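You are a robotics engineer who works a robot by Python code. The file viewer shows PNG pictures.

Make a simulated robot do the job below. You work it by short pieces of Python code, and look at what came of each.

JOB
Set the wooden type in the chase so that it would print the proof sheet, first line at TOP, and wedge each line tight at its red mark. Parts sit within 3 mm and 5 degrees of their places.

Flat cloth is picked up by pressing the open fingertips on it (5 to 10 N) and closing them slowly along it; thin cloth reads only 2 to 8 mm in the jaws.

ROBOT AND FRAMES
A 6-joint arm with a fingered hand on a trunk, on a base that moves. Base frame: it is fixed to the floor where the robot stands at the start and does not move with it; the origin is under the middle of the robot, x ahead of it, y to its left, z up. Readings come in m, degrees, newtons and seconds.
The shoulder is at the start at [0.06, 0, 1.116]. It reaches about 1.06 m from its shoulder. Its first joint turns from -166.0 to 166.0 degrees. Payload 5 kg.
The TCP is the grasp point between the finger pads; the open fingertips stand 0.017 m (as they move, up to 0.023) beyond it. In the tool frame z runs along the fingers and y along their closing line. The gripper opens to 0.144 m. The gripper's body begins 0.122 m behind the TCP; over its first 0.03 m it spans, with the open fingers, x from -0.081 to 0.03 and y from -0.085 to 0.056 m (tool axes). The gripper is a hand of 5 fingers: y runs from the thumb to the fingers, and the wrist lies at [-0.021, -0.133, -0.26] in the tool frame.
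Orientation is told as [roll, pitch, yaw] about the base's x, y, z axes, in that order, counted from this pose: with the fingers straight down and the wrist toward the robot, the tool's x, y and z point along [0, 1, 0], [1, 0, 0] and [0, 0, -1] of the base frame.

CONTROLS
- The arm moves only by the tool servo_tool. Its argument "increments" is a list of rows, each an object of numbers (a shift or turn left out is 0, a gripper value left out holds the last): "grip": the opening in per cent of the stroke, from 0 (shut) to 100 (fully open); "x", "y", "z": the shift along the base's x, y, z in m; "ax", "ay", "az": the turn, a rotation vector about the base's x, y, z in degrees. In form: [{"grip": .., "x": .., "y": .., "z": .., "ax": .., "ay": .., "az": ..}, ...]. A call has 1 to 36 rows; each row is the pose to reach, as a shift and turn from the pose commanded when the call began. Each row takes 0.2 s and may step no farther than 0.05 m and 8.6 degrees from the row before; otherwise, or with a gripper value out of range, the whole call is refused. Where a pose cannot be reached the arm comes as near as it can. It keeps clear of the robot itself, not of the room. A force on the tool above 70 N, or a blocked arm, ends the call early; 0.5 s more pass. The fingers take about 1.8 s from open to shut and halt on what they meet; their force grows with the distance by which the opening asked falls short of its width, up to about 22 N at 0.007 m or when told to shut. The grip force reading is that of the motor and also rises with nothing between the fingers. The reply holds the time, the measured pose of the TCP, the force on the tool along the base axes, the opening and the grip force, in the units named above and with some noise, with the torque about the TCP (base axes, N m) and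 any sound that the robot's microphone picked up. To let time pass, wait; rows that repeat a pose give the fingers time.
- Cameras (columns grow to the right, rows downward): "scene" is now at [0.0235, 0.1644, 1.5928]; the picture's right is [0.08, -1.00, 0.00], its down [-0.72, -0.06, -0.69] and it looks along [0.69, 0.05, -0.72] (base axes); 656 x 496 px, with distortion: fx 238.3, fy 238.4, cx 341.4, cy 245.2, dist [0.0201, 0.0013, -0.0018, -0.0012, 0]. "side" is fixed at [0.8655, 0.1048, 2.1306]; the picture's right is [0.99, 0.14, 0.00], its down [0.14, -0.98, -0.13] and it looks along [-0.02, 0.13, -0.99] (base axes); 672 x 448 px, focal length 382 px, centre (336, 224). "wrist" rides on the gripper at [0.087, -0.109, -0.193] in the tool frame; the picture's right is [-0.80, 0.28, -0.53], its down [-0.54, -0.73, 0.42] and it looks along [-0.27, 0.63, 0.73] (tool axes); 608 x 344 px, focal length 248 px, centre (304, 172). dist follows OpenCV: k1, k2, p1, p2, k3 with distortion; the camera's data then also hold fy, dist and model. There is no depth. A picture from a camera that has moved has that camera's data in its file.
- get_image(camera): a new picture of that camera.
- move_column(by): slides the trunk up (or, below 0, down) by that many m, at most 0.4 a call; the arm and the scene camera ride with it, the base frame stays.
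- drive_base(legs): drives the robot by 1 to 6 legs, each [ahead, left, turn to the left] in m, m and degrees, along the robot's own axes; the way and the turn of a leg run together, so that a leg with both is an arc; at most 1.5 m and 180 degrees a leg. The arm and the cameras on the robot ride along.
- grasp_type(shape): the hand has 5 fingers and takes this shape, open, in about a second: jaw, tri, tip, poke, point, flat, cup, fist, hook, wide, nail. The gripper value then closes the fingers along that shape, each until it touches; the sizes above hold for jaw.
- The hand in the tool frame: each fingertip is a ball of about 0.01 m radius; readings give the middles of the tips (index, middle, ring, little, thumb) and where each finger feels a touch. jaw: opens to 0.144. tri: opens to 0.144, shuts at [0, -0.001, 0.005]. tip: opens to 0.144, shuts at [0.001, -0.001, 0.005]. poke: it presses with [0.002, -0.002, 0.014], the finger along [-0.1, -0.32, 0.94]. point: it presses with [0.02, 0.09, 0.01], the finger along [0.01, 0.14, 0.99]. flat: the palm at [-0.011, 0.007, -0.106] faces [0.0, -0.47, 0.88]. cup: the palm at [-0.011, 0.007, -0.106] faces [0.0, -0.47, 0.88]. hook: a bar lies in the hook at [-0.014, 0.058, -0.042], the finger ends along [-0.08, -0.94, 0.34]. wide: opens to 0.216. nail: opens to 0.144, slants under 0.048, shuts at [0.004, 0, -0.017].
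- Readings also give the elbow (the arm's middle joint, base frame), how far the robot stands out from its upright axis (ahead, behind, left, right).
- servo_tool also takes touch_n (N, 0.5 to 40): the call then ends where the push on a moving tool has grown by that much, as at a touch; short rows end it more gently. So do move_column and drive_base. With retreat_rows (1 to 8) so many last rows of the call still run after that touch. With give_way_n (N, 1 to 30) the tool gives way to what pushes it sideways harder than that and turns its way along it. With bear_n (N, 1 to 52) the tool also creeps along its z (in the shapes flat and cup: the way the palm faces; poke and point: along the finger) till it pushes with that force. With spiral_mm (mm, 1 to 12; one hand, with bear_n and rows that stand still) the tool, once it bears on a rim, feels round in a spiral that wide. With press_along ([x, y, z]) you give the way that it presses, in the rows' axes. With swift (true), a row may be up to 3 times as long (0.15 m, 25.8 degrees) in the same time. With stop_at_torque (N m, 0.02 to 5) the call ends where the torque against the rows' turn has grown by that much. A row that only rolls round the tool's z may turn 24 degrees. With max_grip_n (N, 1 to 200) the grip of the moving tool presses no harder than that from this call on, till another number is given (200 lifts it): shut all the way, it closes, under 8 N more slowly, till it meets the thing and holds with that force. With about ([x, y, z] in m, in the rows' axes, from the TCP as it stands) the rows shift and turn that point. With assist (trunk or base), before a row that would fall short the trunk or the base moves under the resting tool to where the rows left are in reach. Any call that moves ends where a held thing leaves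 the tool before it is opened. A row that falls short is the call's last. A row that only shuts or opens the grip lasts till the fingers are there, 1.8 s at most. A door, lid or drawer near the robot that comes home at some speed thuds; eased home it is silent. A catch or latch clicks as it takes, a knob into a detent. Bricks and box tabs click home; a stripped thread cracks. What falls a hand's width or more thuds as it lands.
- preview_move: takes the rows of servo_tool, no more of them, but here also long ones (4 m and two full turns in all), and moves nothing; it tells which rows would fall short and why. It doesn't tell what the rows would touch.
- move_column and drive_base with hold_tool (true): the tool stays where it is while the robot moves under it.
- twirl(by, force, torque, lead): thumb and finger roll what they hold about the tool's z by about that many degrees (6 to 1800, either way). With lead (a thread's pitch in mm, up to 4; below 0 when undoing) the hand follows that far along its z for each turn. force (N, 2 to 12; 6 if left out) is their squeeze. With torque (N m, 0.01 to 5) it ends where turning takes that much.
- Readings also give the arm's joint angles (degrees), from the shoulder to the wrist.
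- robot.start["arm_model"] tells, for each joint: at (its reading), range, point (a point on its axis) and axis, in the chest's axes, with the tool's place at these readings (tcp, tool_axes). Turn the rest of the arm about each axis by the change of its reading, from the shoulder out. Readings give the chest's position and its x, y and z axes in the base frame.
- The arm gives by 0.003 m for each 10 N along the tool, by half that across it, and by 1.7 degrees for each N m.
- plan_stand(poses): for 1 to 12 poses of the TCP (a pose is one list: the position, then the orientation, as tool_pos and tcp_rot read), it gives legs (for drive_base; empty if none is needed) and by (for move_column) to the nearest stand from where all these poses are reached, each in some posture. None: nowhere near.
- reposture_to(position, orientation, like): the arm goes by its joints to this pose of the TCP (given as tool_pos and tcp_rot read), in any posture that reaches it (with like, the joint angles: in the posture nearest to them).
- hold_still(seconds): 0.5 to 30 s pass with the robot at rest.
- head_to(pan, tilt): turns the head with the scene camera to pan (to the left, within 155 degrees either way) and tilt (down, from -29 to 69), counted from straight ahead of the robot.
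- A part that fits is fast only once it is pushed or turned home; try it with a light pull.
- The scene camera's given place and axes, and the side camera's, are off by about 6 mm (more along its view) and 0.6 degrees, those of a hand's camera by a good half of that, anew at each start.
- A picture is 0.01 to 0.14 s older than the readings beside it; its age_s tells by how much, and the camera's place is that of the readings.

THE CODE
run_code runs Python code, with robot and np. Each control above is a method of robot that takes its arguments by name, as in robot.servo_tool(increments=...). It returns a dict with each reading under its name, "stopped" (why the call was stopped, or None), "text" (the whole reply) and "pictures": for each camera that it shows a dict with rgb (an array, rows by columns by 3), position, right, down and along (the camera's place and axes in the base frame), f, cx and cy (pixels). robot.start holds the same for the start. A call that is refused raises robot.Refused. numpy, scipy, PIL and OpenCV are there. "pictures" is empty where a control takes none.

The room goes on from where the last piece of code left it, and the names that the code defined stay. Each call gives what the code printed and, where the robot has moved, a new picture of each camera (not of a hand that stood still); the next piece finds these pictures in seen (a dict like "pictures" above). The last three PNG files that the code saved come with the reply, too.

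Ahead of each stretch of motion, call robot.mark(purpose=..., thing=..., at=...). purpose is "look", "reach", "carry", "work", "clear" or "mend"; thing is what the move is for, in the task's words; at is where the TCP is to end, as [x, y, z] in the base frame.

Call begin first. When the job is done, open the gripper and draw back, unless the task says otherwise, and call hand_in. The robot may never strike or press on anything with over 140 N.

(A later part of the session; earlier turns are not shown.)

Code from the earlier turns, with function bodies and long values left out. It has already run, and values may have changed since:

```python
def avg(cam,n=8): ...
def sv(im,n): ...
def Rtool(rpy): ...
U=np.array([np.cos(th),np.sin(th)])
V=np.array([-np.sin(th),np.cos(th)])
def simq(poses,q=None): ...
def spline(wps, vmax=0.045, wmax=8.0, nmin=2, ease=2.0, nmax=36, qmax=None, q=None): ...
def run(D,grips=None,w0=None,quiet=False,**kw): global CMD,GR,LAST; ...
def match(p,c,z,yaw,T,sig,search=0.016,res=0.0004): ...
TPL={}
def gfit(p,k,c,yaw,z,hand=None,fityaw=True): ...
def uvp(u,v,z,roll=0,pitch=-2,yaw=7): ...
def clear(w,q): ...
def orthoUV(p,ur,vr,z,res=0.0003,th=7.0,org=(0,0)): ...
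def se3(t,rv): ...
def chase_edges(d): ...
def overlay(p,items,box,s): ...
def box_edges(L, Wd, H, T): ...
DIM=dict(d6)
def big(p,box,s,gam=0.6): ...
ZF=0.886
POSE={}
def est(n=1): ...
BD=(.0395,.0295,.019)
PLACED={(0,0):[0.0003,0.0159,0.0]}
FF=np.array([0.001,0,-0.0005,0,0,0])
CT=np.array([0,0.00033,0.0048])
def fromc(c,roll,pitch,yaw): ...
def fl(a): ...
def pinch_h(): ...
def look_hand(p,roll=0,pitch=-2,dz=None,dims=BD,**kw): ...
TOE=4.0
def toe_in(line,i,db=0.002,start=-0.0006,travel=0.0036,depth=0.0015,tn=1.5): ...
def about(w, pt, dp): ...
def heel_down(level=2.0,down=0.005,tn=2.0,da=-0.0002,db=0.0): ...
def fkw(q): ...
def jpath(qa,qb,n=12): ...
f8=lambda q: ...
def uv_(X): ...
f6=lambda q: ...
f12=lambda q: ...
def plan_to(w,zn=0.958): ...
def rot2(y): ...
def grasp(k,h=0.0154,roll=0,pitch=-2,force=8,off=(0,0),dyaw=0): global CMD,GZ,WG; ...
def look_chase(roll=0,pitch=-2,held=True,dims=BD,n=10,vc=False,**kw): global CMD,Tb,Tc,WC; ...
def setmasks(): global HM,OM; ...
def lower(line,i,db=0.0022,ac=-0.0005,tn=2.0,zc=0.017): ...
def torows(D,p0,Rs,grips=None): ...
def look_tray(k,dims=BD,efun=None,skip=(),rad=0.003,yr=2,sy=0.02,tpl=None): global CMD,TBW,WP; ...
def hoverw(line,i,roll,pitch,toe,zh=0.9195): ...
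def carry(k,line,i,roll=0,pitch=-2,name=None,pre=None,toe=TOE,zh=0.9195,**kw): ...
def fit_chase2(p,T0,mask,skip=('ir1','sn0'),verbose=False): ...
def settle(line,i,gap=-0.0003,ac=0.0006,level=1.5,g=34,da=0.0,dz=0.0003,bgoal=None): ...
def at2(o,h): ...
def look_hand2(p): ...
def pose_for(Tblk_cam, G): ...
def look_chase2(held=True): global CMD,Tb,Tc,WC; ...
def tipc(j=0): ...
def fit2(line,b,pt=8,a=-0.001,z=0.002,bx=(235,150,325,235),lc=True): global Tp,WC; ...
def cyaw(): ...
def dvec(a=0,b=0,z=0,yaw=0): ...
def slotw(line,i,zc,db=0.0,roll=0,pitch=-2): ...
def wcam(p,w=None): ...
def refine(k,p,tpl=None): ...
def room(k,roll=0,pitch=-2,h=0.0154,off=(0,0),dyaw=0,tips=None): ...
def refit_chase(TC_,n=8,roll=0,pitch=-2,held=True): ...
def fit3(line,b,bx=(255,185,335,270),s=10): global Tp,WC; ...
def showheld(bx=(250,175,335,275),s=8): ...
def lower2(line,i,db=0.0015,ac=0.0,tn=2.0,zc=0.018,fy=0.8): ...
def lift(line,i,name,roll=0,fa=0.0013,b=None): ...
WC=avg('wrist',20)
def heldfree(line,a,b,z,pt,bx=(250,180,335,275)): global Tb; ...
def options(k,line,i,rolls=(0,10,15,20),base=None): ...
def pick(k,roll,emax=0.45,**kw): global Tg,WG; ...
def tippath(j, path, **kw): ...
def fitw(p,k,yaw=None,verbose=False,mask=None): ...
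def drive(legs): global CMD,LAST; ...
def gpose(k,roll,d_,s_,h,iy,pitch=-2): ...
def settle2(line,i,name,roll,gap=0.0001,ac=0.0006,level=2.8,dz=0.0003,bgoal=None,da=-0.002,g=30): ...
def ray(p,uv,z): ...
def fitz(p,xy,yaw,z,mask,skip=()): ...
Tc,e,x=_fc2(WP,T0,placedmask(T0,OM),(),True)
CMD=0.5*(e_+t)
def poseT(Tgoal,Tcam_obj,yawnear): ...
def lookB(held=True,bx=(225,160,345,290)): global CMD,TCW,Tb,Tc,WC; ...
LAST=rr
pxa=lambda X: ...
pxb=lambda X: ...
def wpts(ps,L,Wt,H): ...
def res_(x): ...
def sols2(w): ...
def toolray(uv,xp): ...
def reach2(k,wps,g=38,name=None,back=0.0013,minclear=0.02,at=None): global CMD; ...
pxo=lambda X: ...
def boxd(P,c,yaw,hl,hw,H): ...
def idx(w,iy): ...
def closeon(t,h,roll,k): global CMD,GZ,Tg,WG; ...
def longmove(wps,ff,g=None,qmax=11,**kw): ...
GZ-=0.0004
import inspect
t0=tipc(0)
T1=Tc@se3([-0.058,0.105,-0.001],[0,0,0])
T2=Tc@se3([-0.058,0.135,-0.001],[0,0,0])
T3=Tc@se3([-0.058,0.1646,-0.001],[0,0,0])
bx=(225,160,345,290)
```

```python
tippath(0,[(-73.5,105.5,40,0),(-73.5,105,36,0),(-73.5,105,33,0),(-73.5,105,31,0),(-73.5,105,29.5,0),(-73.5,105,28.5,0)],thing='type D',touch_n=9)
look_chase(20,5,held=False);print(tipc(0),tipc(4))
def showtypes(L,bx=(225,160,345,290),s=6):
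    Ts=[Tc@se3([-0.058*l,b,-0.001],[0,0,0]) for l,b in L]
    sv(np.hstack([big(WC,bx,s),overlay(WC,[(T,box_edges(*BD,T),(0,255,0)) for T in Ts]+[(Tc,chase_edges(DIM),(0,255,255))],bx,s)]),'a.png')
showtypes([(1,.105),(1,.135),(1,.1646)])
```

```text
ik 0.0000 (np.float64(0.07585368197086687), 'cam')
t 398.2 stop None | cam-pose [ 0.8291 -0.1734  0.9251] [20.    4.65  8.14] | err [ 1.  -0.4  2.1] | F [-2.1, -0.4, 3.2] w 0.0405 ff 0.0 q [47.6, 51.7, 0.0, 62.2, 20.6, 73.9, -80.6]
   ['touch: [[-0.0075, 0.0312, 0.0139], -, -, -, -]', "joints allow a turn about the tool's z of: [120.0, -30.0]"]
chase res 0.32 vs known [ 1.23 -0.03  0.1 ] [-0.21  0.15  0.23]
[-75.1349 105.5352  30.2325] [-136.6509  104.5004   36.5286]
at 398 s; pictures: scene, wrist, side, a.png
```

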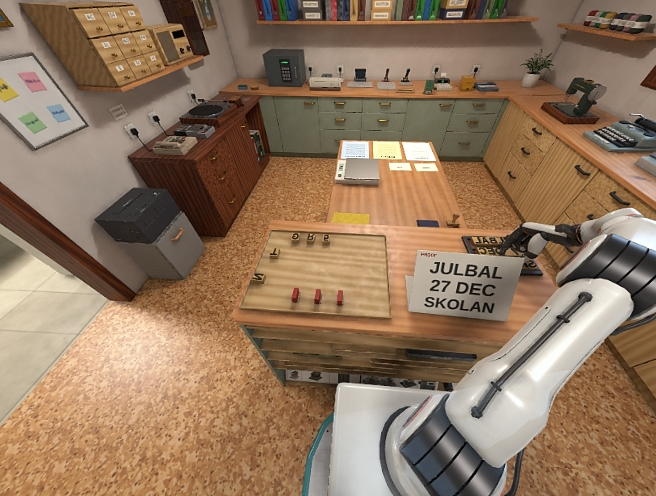

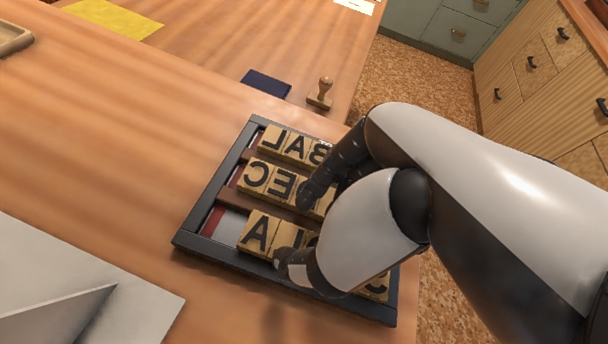

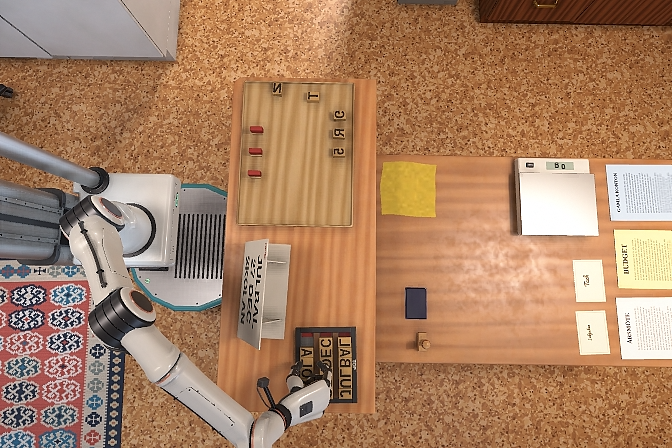

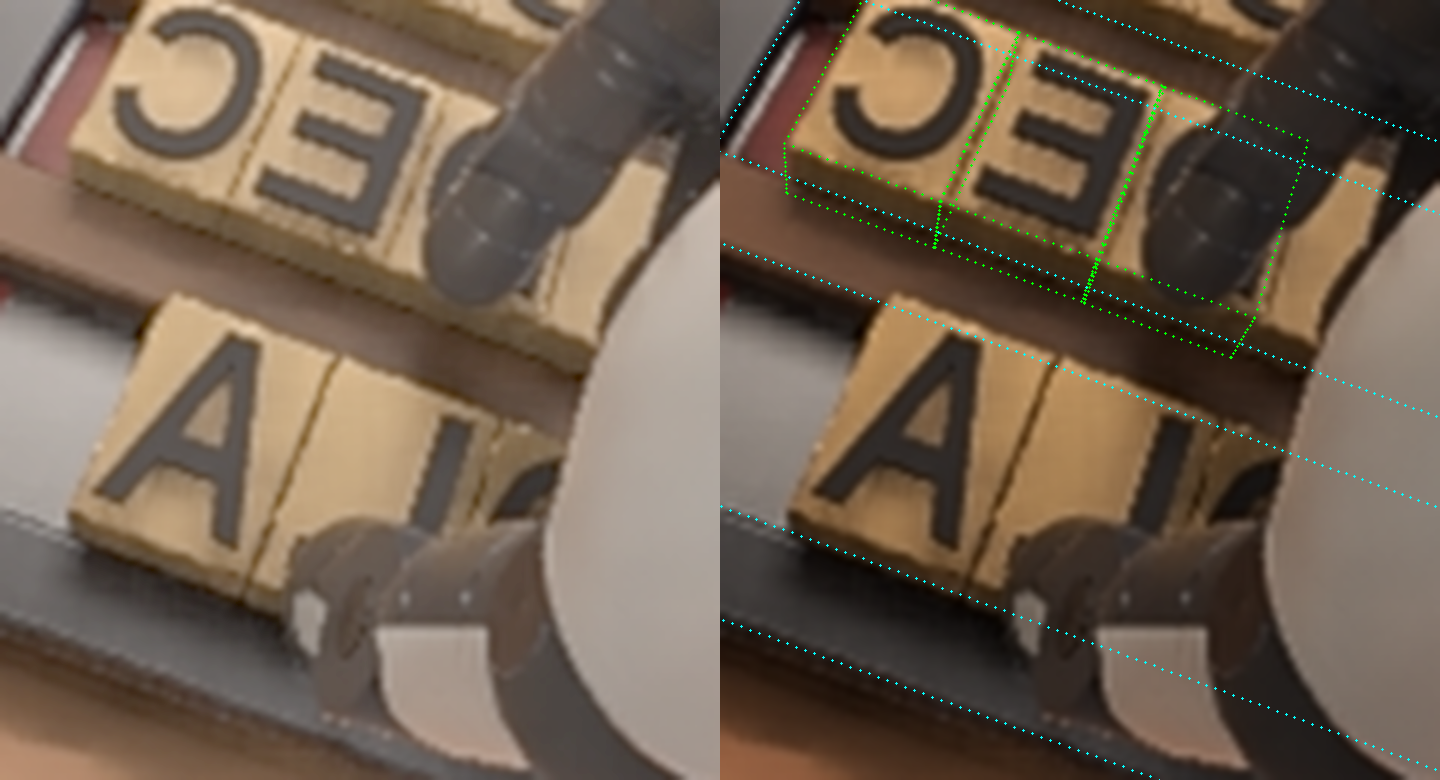

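```python
print(CT)
options('N',2,5,rolls=(10,15,20,25))
room('N',20)
print(POSE['N'][:2]@U,POSE['N'][:2]@V)
for y in (-86.3,93.7):
    w_=fromc(np.r_[POSE['N'][:2],0.901],20,-2,y);print(y,[np.round(q) for q in sols2(w_)])
```

```text
[0.     0.0003 0.0048]
10 [array([-59.,  66.,  35., -81., 141.,  99.])] [array([-59.,  67.,  37., -77., 136., 104.])]
   chase [(array([ 43.,  37.,  89.,  33.,  51., -86.]), np.float64(0.027), 'cam')]
15 [array([-61.,  63.,  42., -78., 133., 110.])] [array([-61.,  64.,  43., -75., 129., 113.])]
   chase [(array([ 44.,  39.,  85.,  32.,  57., -86.]), np.float64(0.031), 'cam')]
20 [array([-62.,  61.,  48., -77., 128., 118.])] [array([-62.,  62.,  48., -75., 124., 121.])]
   chase [(array([ 45.,  42.,  81.,  31.,  64., -86.]), np.float64(0.033), 'cam')]
25 [array([-64.,  59.,  52., -77., 124., 126.])] [array([-64.,  61.,  52., -76., 121., 129.])]
   chase [(array([ 47.,  46.,  77.,  30.,  70., -86.]), np.float64(0.037), 'cam')]
   index centre to blocks [(7.2, 'N'), (103.0, 'T'), (114.3, 'W1')] z 16.0 u,v 0.6675 0.5966
   thumb centre to blocks [(14.6, 'N'), (111.7, 'T'), (173.4, 'W1')] z 15.3 u,v 0.6692 0.6584
0.6673556252793118 0.6238019932914571
-86.3 [array([-62.,  62.,  48., -75., 124., 121.])]
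93.7 [array([-33.,  46.,  77.,  33.,  69., -96.])]
at 398 s; pictures: none, as the robot has not moved
```

```python
print(type(TPL['N']),getattr(TPL['N'],'shape',None))
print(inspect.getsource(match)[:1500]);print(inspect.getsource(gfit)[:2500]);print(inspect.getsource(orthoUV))
t_=np.array(TPL['N'],float);t_=(t_-t_.min())/(np.ptp(t_)+1e-9)*255
im=np.hstack([t_,t_[::-1,::-1]]).astype(np.uint8)
import cv2
cv2.imwrite('a.png',cv2.resize(im,None,fx=600/im.shape[0],fy=600/im.shape[0],interpolation=cv2.INTER_CUBIC))
```

```text
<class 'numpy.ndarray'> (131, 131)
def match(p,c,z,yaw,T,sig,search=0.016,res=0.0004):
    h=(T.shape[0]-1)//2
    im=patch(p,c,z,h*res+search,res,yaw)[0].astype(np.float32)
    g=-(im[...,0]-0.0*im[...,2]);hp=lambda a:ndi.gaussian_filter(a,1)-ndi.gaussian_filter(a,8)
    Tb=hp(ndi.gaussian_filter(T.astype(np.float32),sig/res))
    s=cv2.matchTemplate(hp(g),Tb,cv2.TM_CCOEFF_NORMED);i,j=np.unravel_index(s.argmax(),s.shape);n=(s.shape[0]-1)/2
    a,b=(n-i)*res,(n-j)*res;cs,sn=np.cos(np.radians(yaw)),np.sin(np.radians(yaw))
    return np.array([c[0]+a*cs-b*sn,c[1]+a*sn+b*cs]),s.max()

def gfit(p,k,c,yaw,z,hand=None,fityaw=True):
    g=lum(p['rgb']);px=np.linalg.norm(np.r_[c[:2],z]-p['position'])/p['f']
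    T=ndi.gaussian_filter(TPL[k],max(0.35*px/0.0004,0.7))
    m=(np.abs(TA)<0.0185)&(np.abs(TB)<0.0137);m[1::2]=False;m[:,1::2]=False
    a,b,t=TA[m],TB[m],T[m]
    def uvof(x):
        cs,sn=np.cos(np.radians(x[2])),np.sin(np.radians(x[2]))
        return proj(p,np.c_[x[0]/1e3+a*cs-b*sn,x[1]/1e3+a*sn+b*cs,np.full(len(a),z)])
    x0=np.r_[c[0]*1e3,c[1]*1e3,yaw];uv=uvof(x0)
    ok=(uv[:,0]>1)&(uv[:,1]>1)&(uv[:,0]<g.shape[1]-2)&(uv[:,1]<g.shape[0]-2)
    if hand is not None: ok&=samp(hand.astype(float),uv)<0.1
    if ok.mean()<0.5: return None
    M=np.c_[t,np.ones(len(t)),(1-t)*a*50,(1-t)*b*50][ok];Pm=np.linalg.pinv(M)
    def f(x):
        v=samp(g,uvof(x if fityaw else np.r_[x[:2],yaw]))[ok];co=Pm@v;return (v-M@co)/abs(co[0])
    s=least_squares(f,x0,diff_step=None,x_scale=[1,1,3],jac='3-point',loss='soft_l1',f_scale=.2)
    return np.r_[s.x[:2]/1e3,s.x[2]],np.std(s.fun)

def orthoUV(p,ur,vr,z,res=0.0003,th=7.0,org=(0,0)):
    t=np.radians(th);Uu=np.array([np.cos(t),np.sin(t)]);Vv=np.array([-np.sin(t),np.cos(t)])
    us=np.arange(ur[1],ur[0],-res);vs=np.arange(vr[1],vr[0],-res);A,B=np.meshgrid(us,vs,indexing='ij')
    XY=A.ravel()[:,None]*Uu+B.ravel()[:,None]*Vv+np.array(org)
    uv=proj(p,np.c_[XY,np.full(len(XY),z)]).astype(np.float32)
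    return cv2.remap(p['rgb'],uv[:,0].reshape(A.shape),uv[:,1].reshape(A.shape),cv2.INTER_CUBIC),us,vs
at 398 s; pictures: a.png
```

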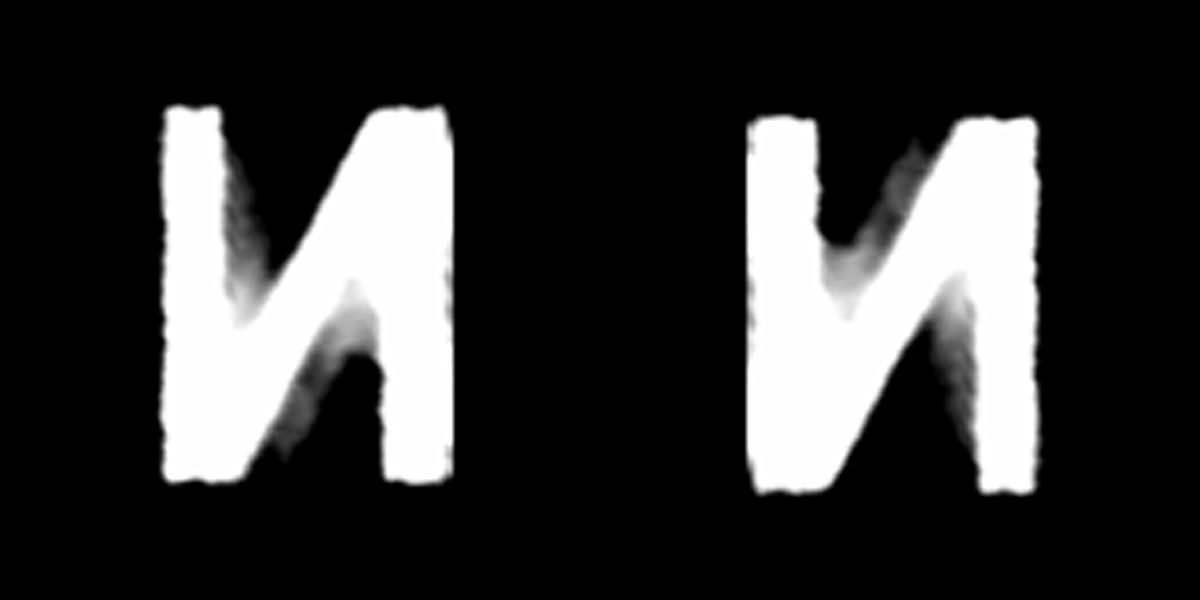

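```python
POSE['N'][2]=93.7
TPL['N']=0.5*(TPL['N']+TPL['N'][::-1,::-1]) if False else TPL['N'][::-1,::-1].copy()
w=gpose('N',20,12,0,0.041,0.033)
near=w+np.r_[0.035*U-0.06*V,0.03,0,0,-14]
wps=[CMD+[0,0,.018,0,0,0],uvp(.862,-.19,.968,20,2,8),uvp(.885,.0,.978,20,-1,10),uvp(.83,.27,.978,20,-2,36),near,w]
print(CMD[:2]@U,CMD[:2]@V)
reach2('N',wps,g=33,back=0)
print(LAST['fingertips'])
e,ch=look_tray('N',tpl='N')
room('N',20)
```

```text
0.8018119515638813 -0.2730663583006934
rows 25 ikerr 0.0000 clear 0.084 arm4 qend [-33.  44.  76.  31.  71. -94.] min|q6| 45.0
t 404.2 stop None | cam-pose [0.5868 0.7017 0.9283] [19.83 -1.8  93.62] | err [-2.3  2.6 -2.7] | F [-1.1, -0.1, -0.1] w 0.0451 ff 0.0 q [-32.7, 43.8, 0.0, 77.6, 31.2, 70.0, -94.4]
   ["joints allow a turn about the tool's z of: [150.0, -50.0]"]
   real-wanted [-0.7  1.7 -2.9 -0.2  0.2 -0. ]
[[0.0005, 0.034, 0.0061], [-0.0121, -0.005, -0.0667], [-0.0354, -0.0101, -0.0793], [-0.0519, -0.0122, -0.0882], [-0.0004, -0.0352, 0.0038]]
   by glyph [ 0.5867  0.7    93.969 ] 0.16 0.7
N seen at [ 0.586   0.6992 94.3107] change [-0.3 -1.3  0.6] res 0.23
   index centre to blocks [(12.2, 'N'), (111.9, 'T'), (169.4, 'W1')] z 15.5 u,v 0.6675 0.6547
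   thumb centre to blocks [(17.0, 'N'), (103.5, 'W1'), (104.7, 'T')] z 15.0 u,v 0.6658 0.5855
at 404 s; pictures: scene, wrist, side, a.png
```

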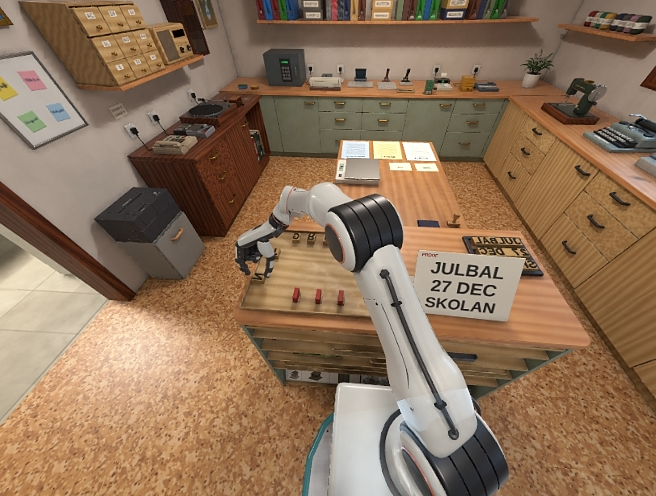

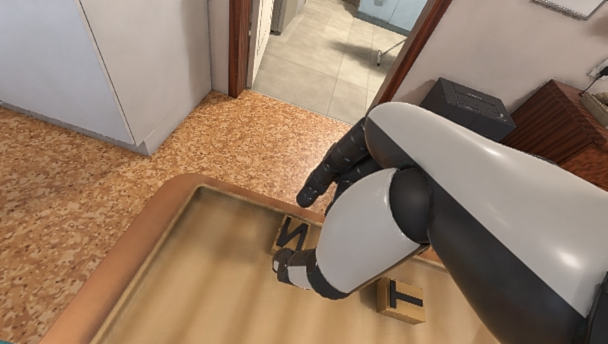

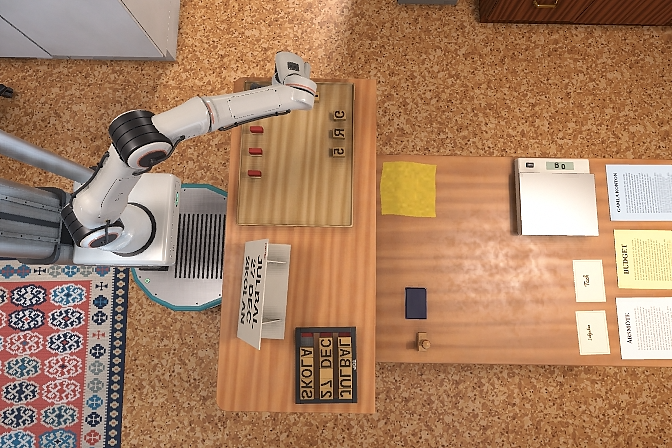

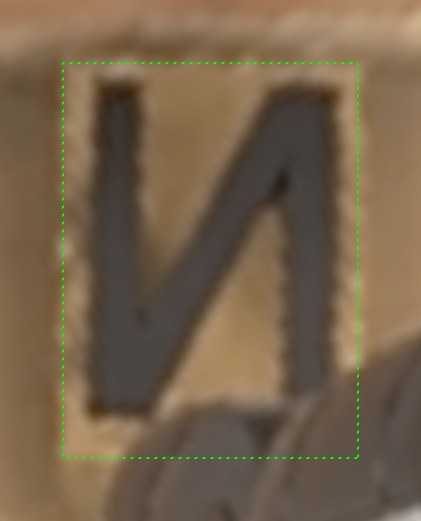

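```python
CMD0=CMD.copy();iy=0.034
off=(CMD-est())*np.r_[0.4,0.4,0.4,0,0,0];print(off*1e3)
P=[(12,0.031),(12,0.0235),(11,0.0203),(6,0.0196),(1,0.0194),(-1.5,0.0180),(-2,0.0162),(-2,0.0154)]
D=np.array([gpose('N',20,d_,0,h,iy) for d_,h in P])
print(np.round((D[0]-CMD)*[1e3,1e3,1e3,1,1,1],1))
rr=run(D,None,touch_n=3)
print(np.round((est()-D[-1])*[1e3,1e3,1e3,1,1,1],1))
WP=avg('wrist',8);sv(big(WP,(245,170,340,290),7),'a.png')
```

```text
[0. 0. 0. 0. 0. 0.]
[ 0.5 -3.9 -7.1  0.2 -0.2  0.7]
t 406.4 stop None | cam-pose [0.5887 0.6826 0.905 ] [20.02 -2.23 94.5 ] | err [-0.2 -0.3 -0.9] | F [-0.6, 0.1, -0.6] w 0.0455 ff 0.1 q [-31.1, 44.6, 0.0, 80.1, 32.7, 69.6, -98.9]
   ["joints allow a turn about the tool's z of: [160.0, -60.0]"]
[ 0.3 -0.9 -1.1  0.  -0.1  0.2]
at 406 s; pictures: scene, wrist, side, a.png
```

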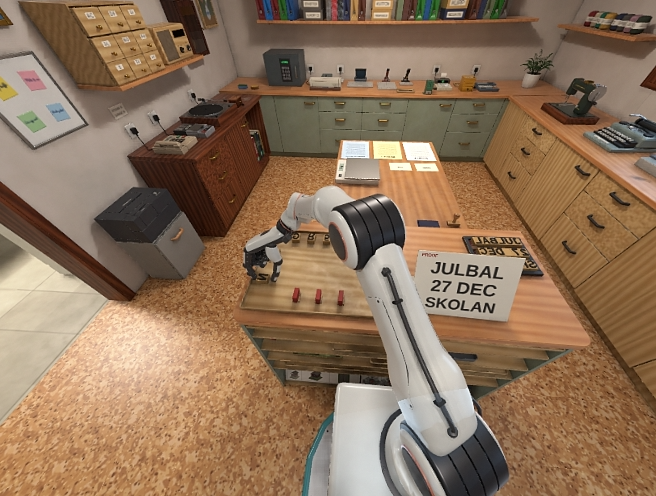

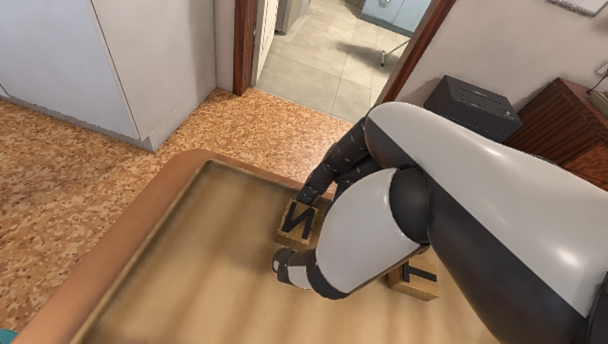

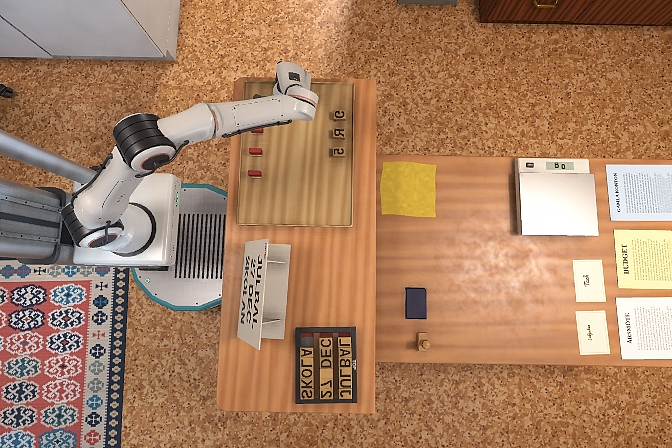

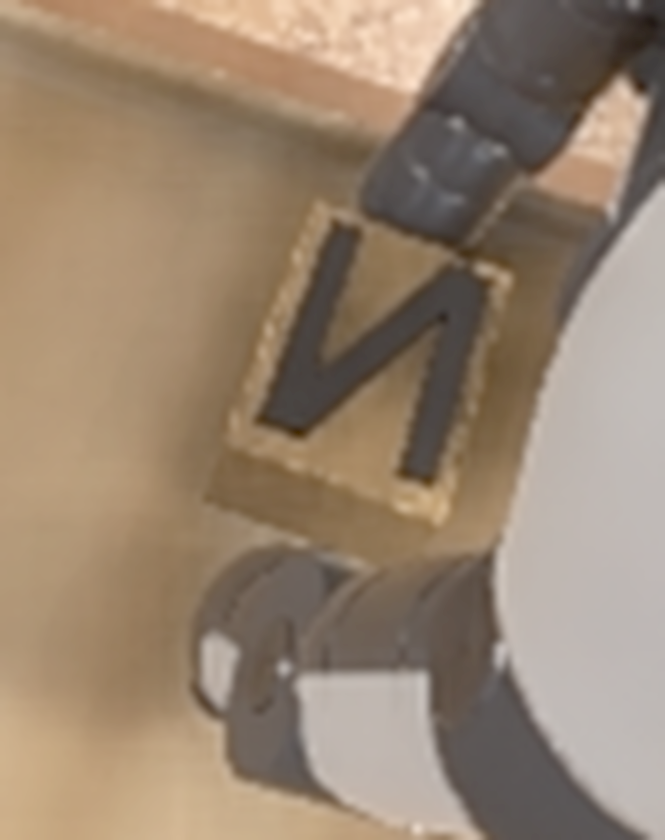

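```python
closeon(D[-1]+[0,0,0.0003,0,0,0],0.0157,20,'N');print(GZ-ZF)
```

```text
t 407.7 stop None | cam-pose [0.5901 0.6809 0.9065] [20.04 -2.12 94.5 ] | err [ 1.2 -2.   0.3] | F [0.0, 0.1, 0.1] w 0.0359 ff 7.7 q [-31.1, 44.5, 0.0, 80.2, 32.7, 69.6, -98.9]
   ['touch: [[-0.0004, 0.0194, 0.0045], -, -, -, [-0.0003, -0.021, 0.0042]]', "joints allow a turn about the tool's z of: [160.0, -60.0]"]
[ 0.9 -2.   0.1  0.  -0.1  0.2]
in hand vs nominal [-2.28  0.48 -0.47] [-0.12 -0.09  0.71] res 0.15 tips -1.6
   tips [-0.0001, 0.027, 0.0052] [0.0001, -0.0304, 0.0041]
0.020568754353496366
at 408 s; pictures: scene, wrist, side, a.png
```

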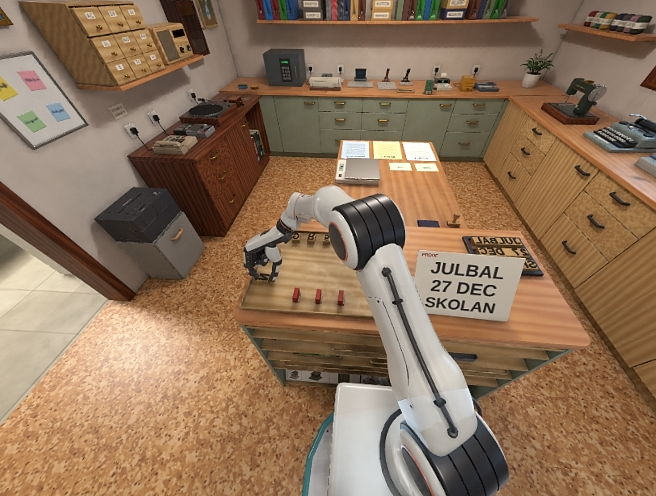

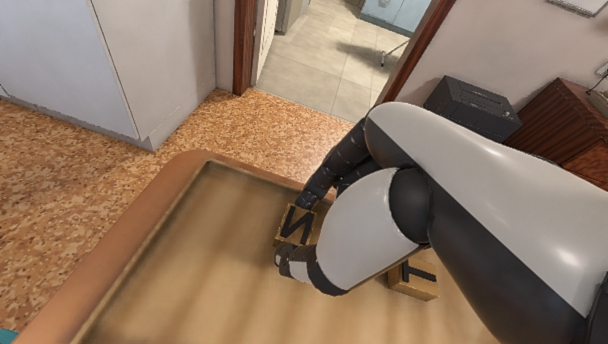

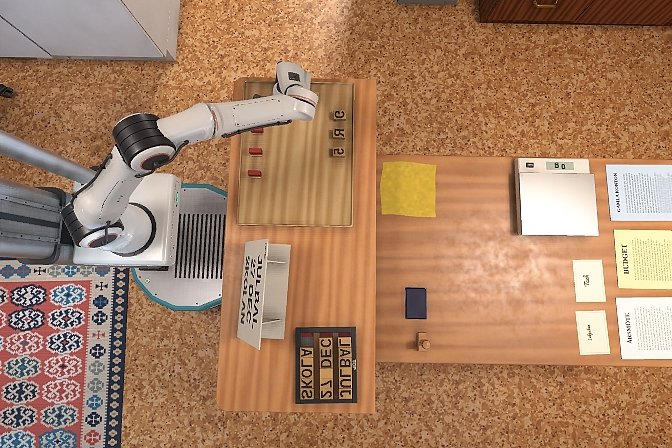

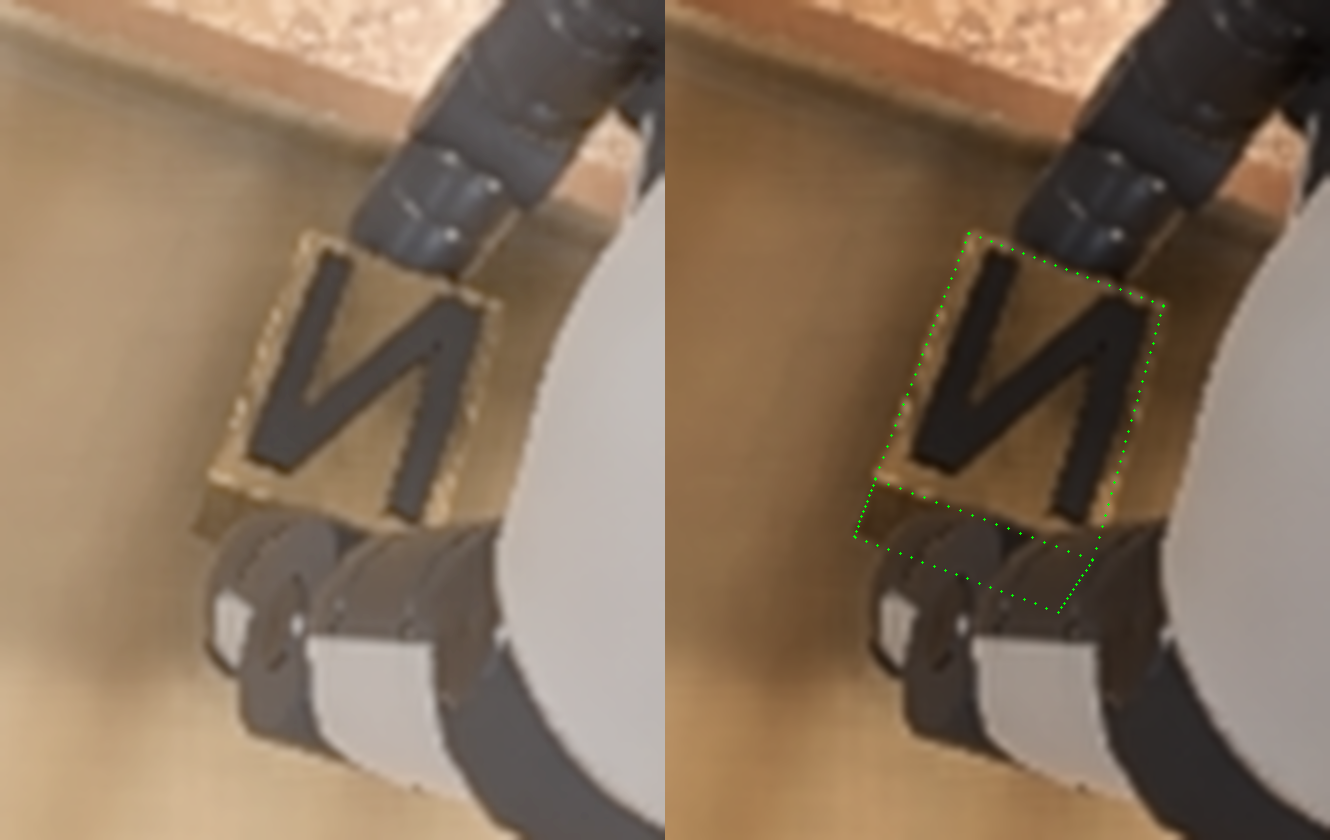

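```python
w=hoverw(2,5,20,-2,TOE,0.9215);print(w,w[:2]@U,w[:2]@V)
def plan(wps,ff=FF,qmax=11):
    n=len(wps);W=[np.array(w,float)-ff*min(1,i/(n-2)) for i,w in enumerate(wps)]
    D=spline([CMD]+W,0.045,8.0,2,2.0,qmax=qmax)
    Q,E=simq([(w[:3],Rtool(w[3:])) for w in D]);cs=[clear(w,q) for w,q in zip(D,Q)]
    print(len(D),'ik %.4f'%E.max(),[(round(float(c[0]),3),c[1]) for c in cs[-14:]],np.round(Q[-1]));return D,Q
pre=[CMD+[0,0,.036,0,0,0],uvp(.83,.29,.975,20,-2,38),uvp(.89,.04,.975,20,0,11),uvp(.865,-.13,.963,20,1.5,8.5)]
for last in (dvec(0,0.035,0.022),dvec(0.02,0.022,0.022)):
    plan(pre+[w+last,w])
```

```text
[ 0.8088 -0.1091  0.926  20.      2.      8.7244] 0.7895181486668217 -0.2068378412113312
24 ik 0.0000 [(0.088, 'arm4'), (0.088, 'arm4'), (0.093, 'arm4'), (0.097, 'arm4'), (0.1, 'arm4'), (0.099, 'arm4'), (0.095, 'arm4'), (0.091, 'arm4'), (0.085, 'arm4'), (0.08, 'arm4'), (0.056, 'arm4'), (0.037, 'thumb'), (0.05, 'thumb'), (0.047, 'cam')] [ 45.  41.  81.  30.  64. -85.]
24 ik 0.0001 [(0.089, 'arm4'), (0.087, 'arm4'), (0.092, 'arm4'), (0.096, 'arm4'), (0.1, 'arm4'), (0.1, 'arm4'), (0.096, 'arm4'), (0.092, 'arm4'), (0.087, 'arm4'), (0.081, 'arm4'), (0.071, 'arm4'), (0.06, 'arm4'), (0.056, 'cam'), (0.047, 'cam')] [ 45.  41.  81.  30.  64. -85.]
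at 408 s; pictures: none, as the robot has not moved
```

```python
robot.mark(purpose='carry',thing='type N',at=fl(slotw(2,5,.907,0,20,-2)))
longmove(pre+[w+dvec(0.02,0.022,0.022),w],FF)
assert not LAST['stopped']
look_chase(20,vc=True);showheld()
```

```text
rows 24 ikerr 0.0001 clear 0.047 cam qend [ 45.  41.  81.  30.  64. -85.] min|q6| 44.0
t 413.6 stop None | cam-pose [ 0.8095 -0.1104  0.9282] [19.93  1.92  8.64] | err [ 1.6 -1.4  1.7] | F [-0.2, -0.1, -0.5] w 0.0356 ff 7.9 q [45.2, 41.2, 0.0, 81.0, 30.3, 64.4, -85.1]
   ['touch: [[0.0002, 0.0192, 0.0053], -, -, -, [0.0002, -0.0213, 0.004]]', "joints allow a turn about the tool's z of: [140.0, -60.0]"]
   real-wanted [ 0.1 -1.8  2.1 -0.1 -0.  -0.1]
{'of': (8, -0.31), 'ol': (63, 0.34), 'or': (17, 0.03), 'if': (3, 0.09), 'sf0': (3, 0.47), 'sl0': (5, -0.71), 'sf1': (2, 0.53), 'sn1': (2, 0.5), 'sl1': (5, -1.13), 'il0': (13, 0.6), 'il1': (13, 0.3), 'il2': (13, -0.03), 'in': (3, 0.11), 'on': (44, -0.2)}
chase res 0.29 vs known [-0.16 -0.22  0.25] [-0.29  0.13  0.28]
in hand vs nominal [-1.87 -0.53  0.23] [-0.27 -0.12  0.93] res 0.55 tips -1.6
held in chase [-115.44  168.62   21.3 ] [0.01 3.7  0.57]
[-112.604   169.0721   35.6885] [-85.9609 168.944   34.428 ] [-143.2966  169.1226   37.36  ]
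at 414 s; pictures: scene, wrist, side, a.png
```

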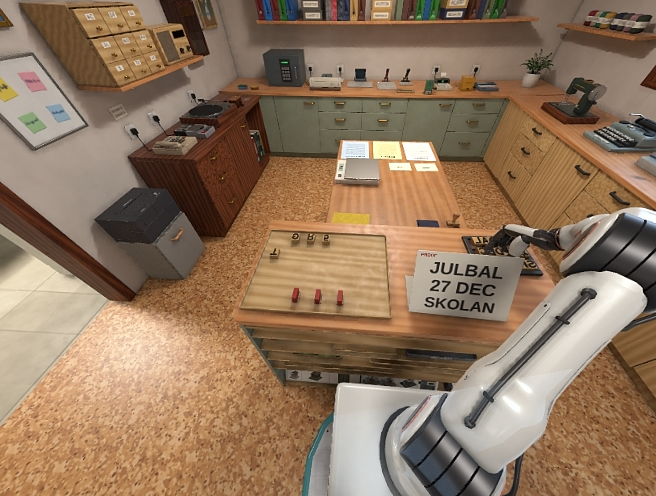

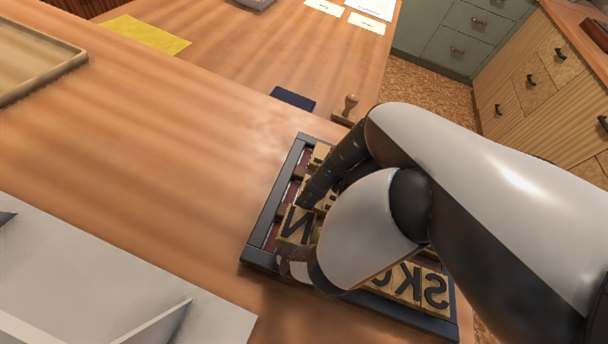

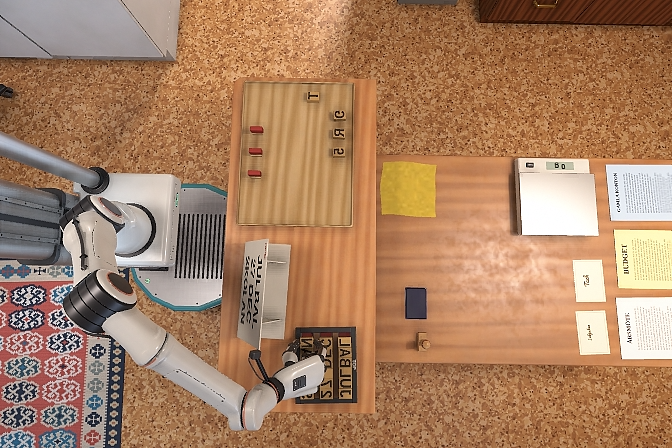

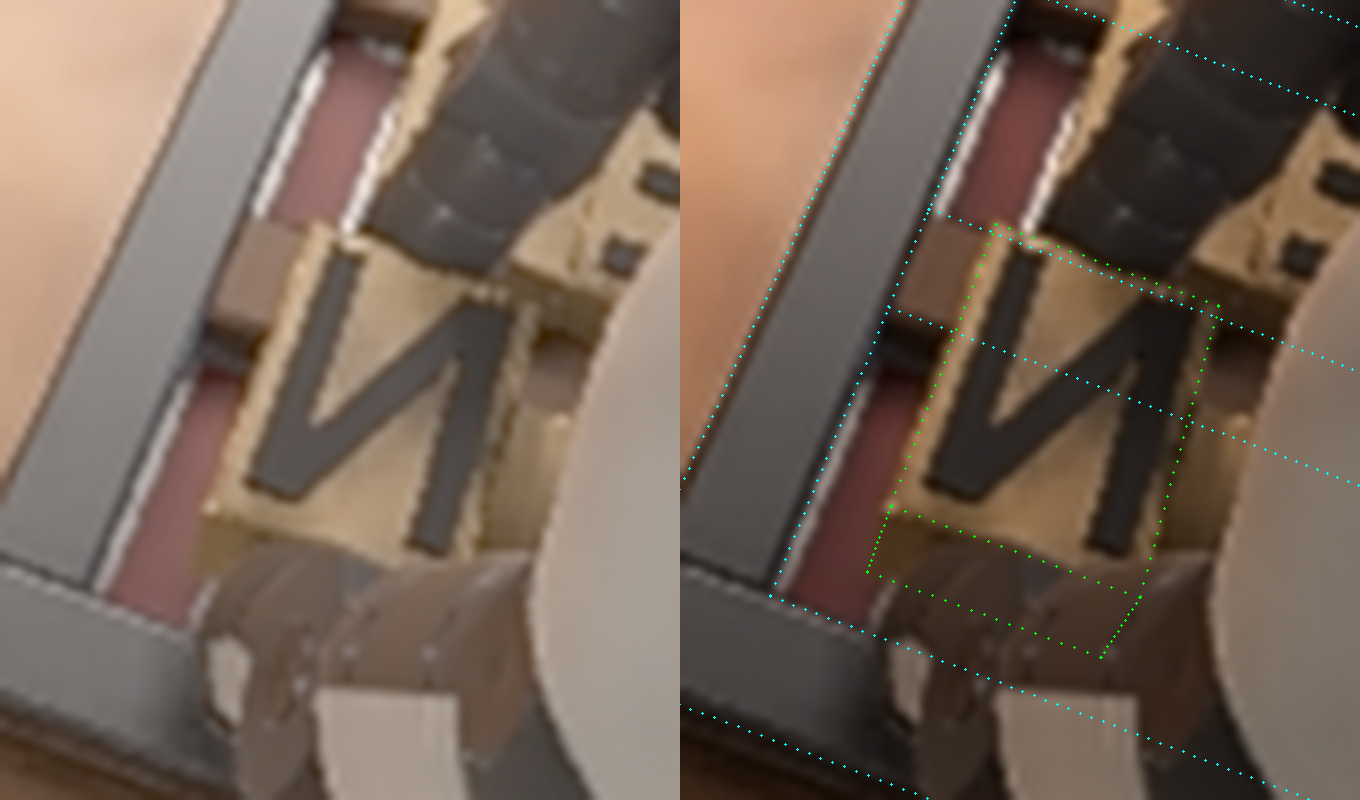

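```python
lower(2,5,db=0.0022,ac=-0.0004)
look_chase(20);showheld()
```

```text
shift [-1.   0.2  0.  -0.  -0.  -0.6]
t 415.6 stop stopped in row 7: the force on the tool changed by as much as was asked; the commanded pose now lies on the row's line, as far along as the tool got | cam-pose [ 0.8079 -0.1094  0.9134] [20.05  1.92  8.19] | err [0.  1.3 2.9] | F [0.3, 0.1, 1.0] w 0.0367 ff 7.5 q [45.2, 42.0, 0.0, 81.9, 31.9, 62.6, -85.8]
   ['touch: [[-0.0012, 0.0212, 0.0076], -, -, -, [0.0001, -0.0201, 0.0038]]', "joints allow a turn about the tool's z of: [150.0, -60.0]", "stopped in row 7: the force on the tool changed by as much as was asked; the commanded pose now lies on the row's line, as far along as the tool got"]
chase res 0.43 vs known [-0.36  0.3   0.02] [-0.24  0.1   0.28]
in hand vs nominal [-1.35 -0.32  0.31] [-0.11 -0.33  0.63] res 0.25 tips -1.0
held in chase [-115.66  170.06    6.2 ] [ 0.21  3.52 -0.2 ]
[-113.3291  170.2755   20.5393] [-86.7338 169.6542  17.9931] [-142.4331  170.0852   21.9993]
at 416 s; pictures: scene, wrist, side, a.png
```

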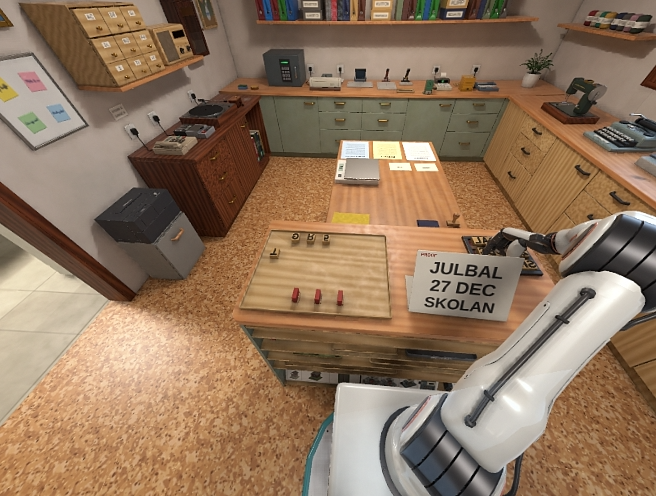

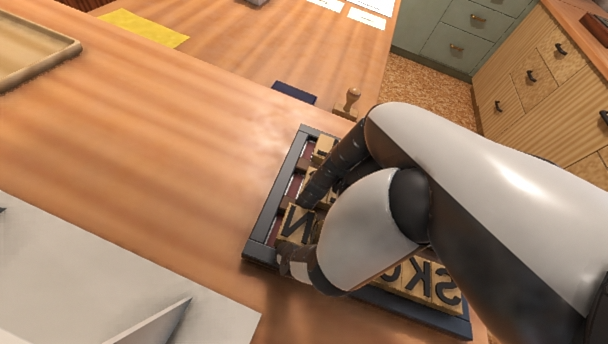

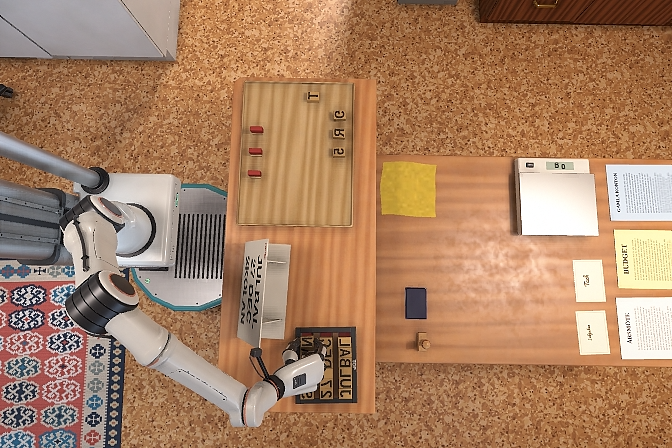

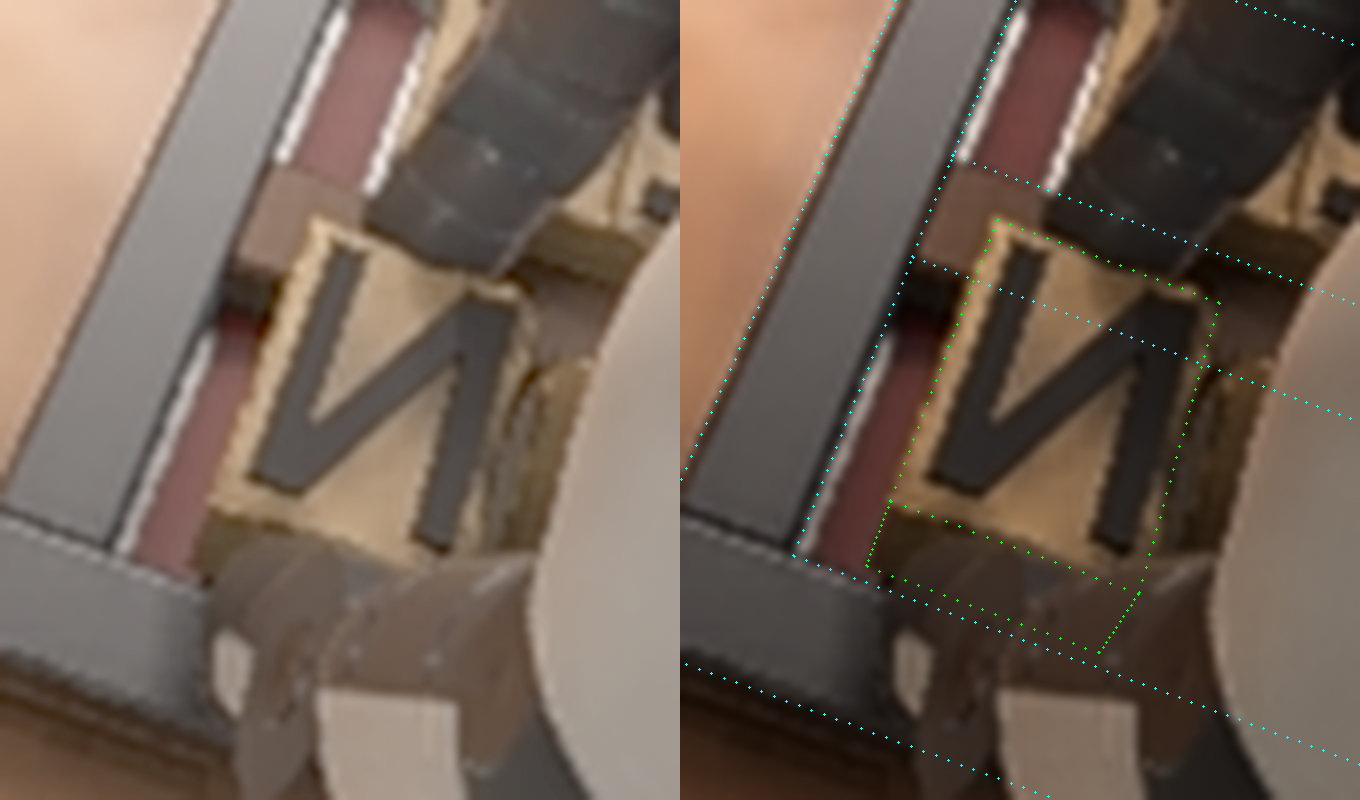

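```python
settle2(2,5,'type N',20,ac=0.0003,level=2,g=30.5,bgoal=0.1633)
```

```text
slide -6.8, across -0.0
t 417.9 stop None | cam-pose [ 0.8079 -0.1165  0.9118] [20.27 -0.14  8.35] | err [-0.1 -0.3 -0.4] | F [-1.9, 0.1, 1.2] w 0.0435 ff 0.0 q [46.3, 42.4, 0.0, 82.2, 34.4, 63.0, -89.3]
   ['mean force: [-0.54, 0.07, 0.73]', 'touch: [[-0.0012, 0.039, 0.0079], -, -, -, [-0.0077, -0.035, 0.0153]]', "joints allow a turn about the tool's z of: [150.0, -60.0]"]
   tips [0.0005, 0.03, 0.0051] [-0.0006, -0.0326, 0.0041]
chase res 0.34 vs known [ 0.11 -0.35 -0.58] [-0.22  0.14  0.26]
    [-85.026  163.9978  20.1155] [-147.6388  163.3274   20.514 ]
(array([-116.31,  165.29,   -1.  ]), array([-0.01, -1.25, -2.03])) 0.09
(array([-118.61,  165.32,    2.95]), array([ 0.3 , -0.12, -2.26])) 0.16
(array([-117.47,  165.11,    3.58]), array([-0.4 , 12.2 , -2.38])) 0.1
at 418 s; pictures: scene, wrist, side, a.png
```

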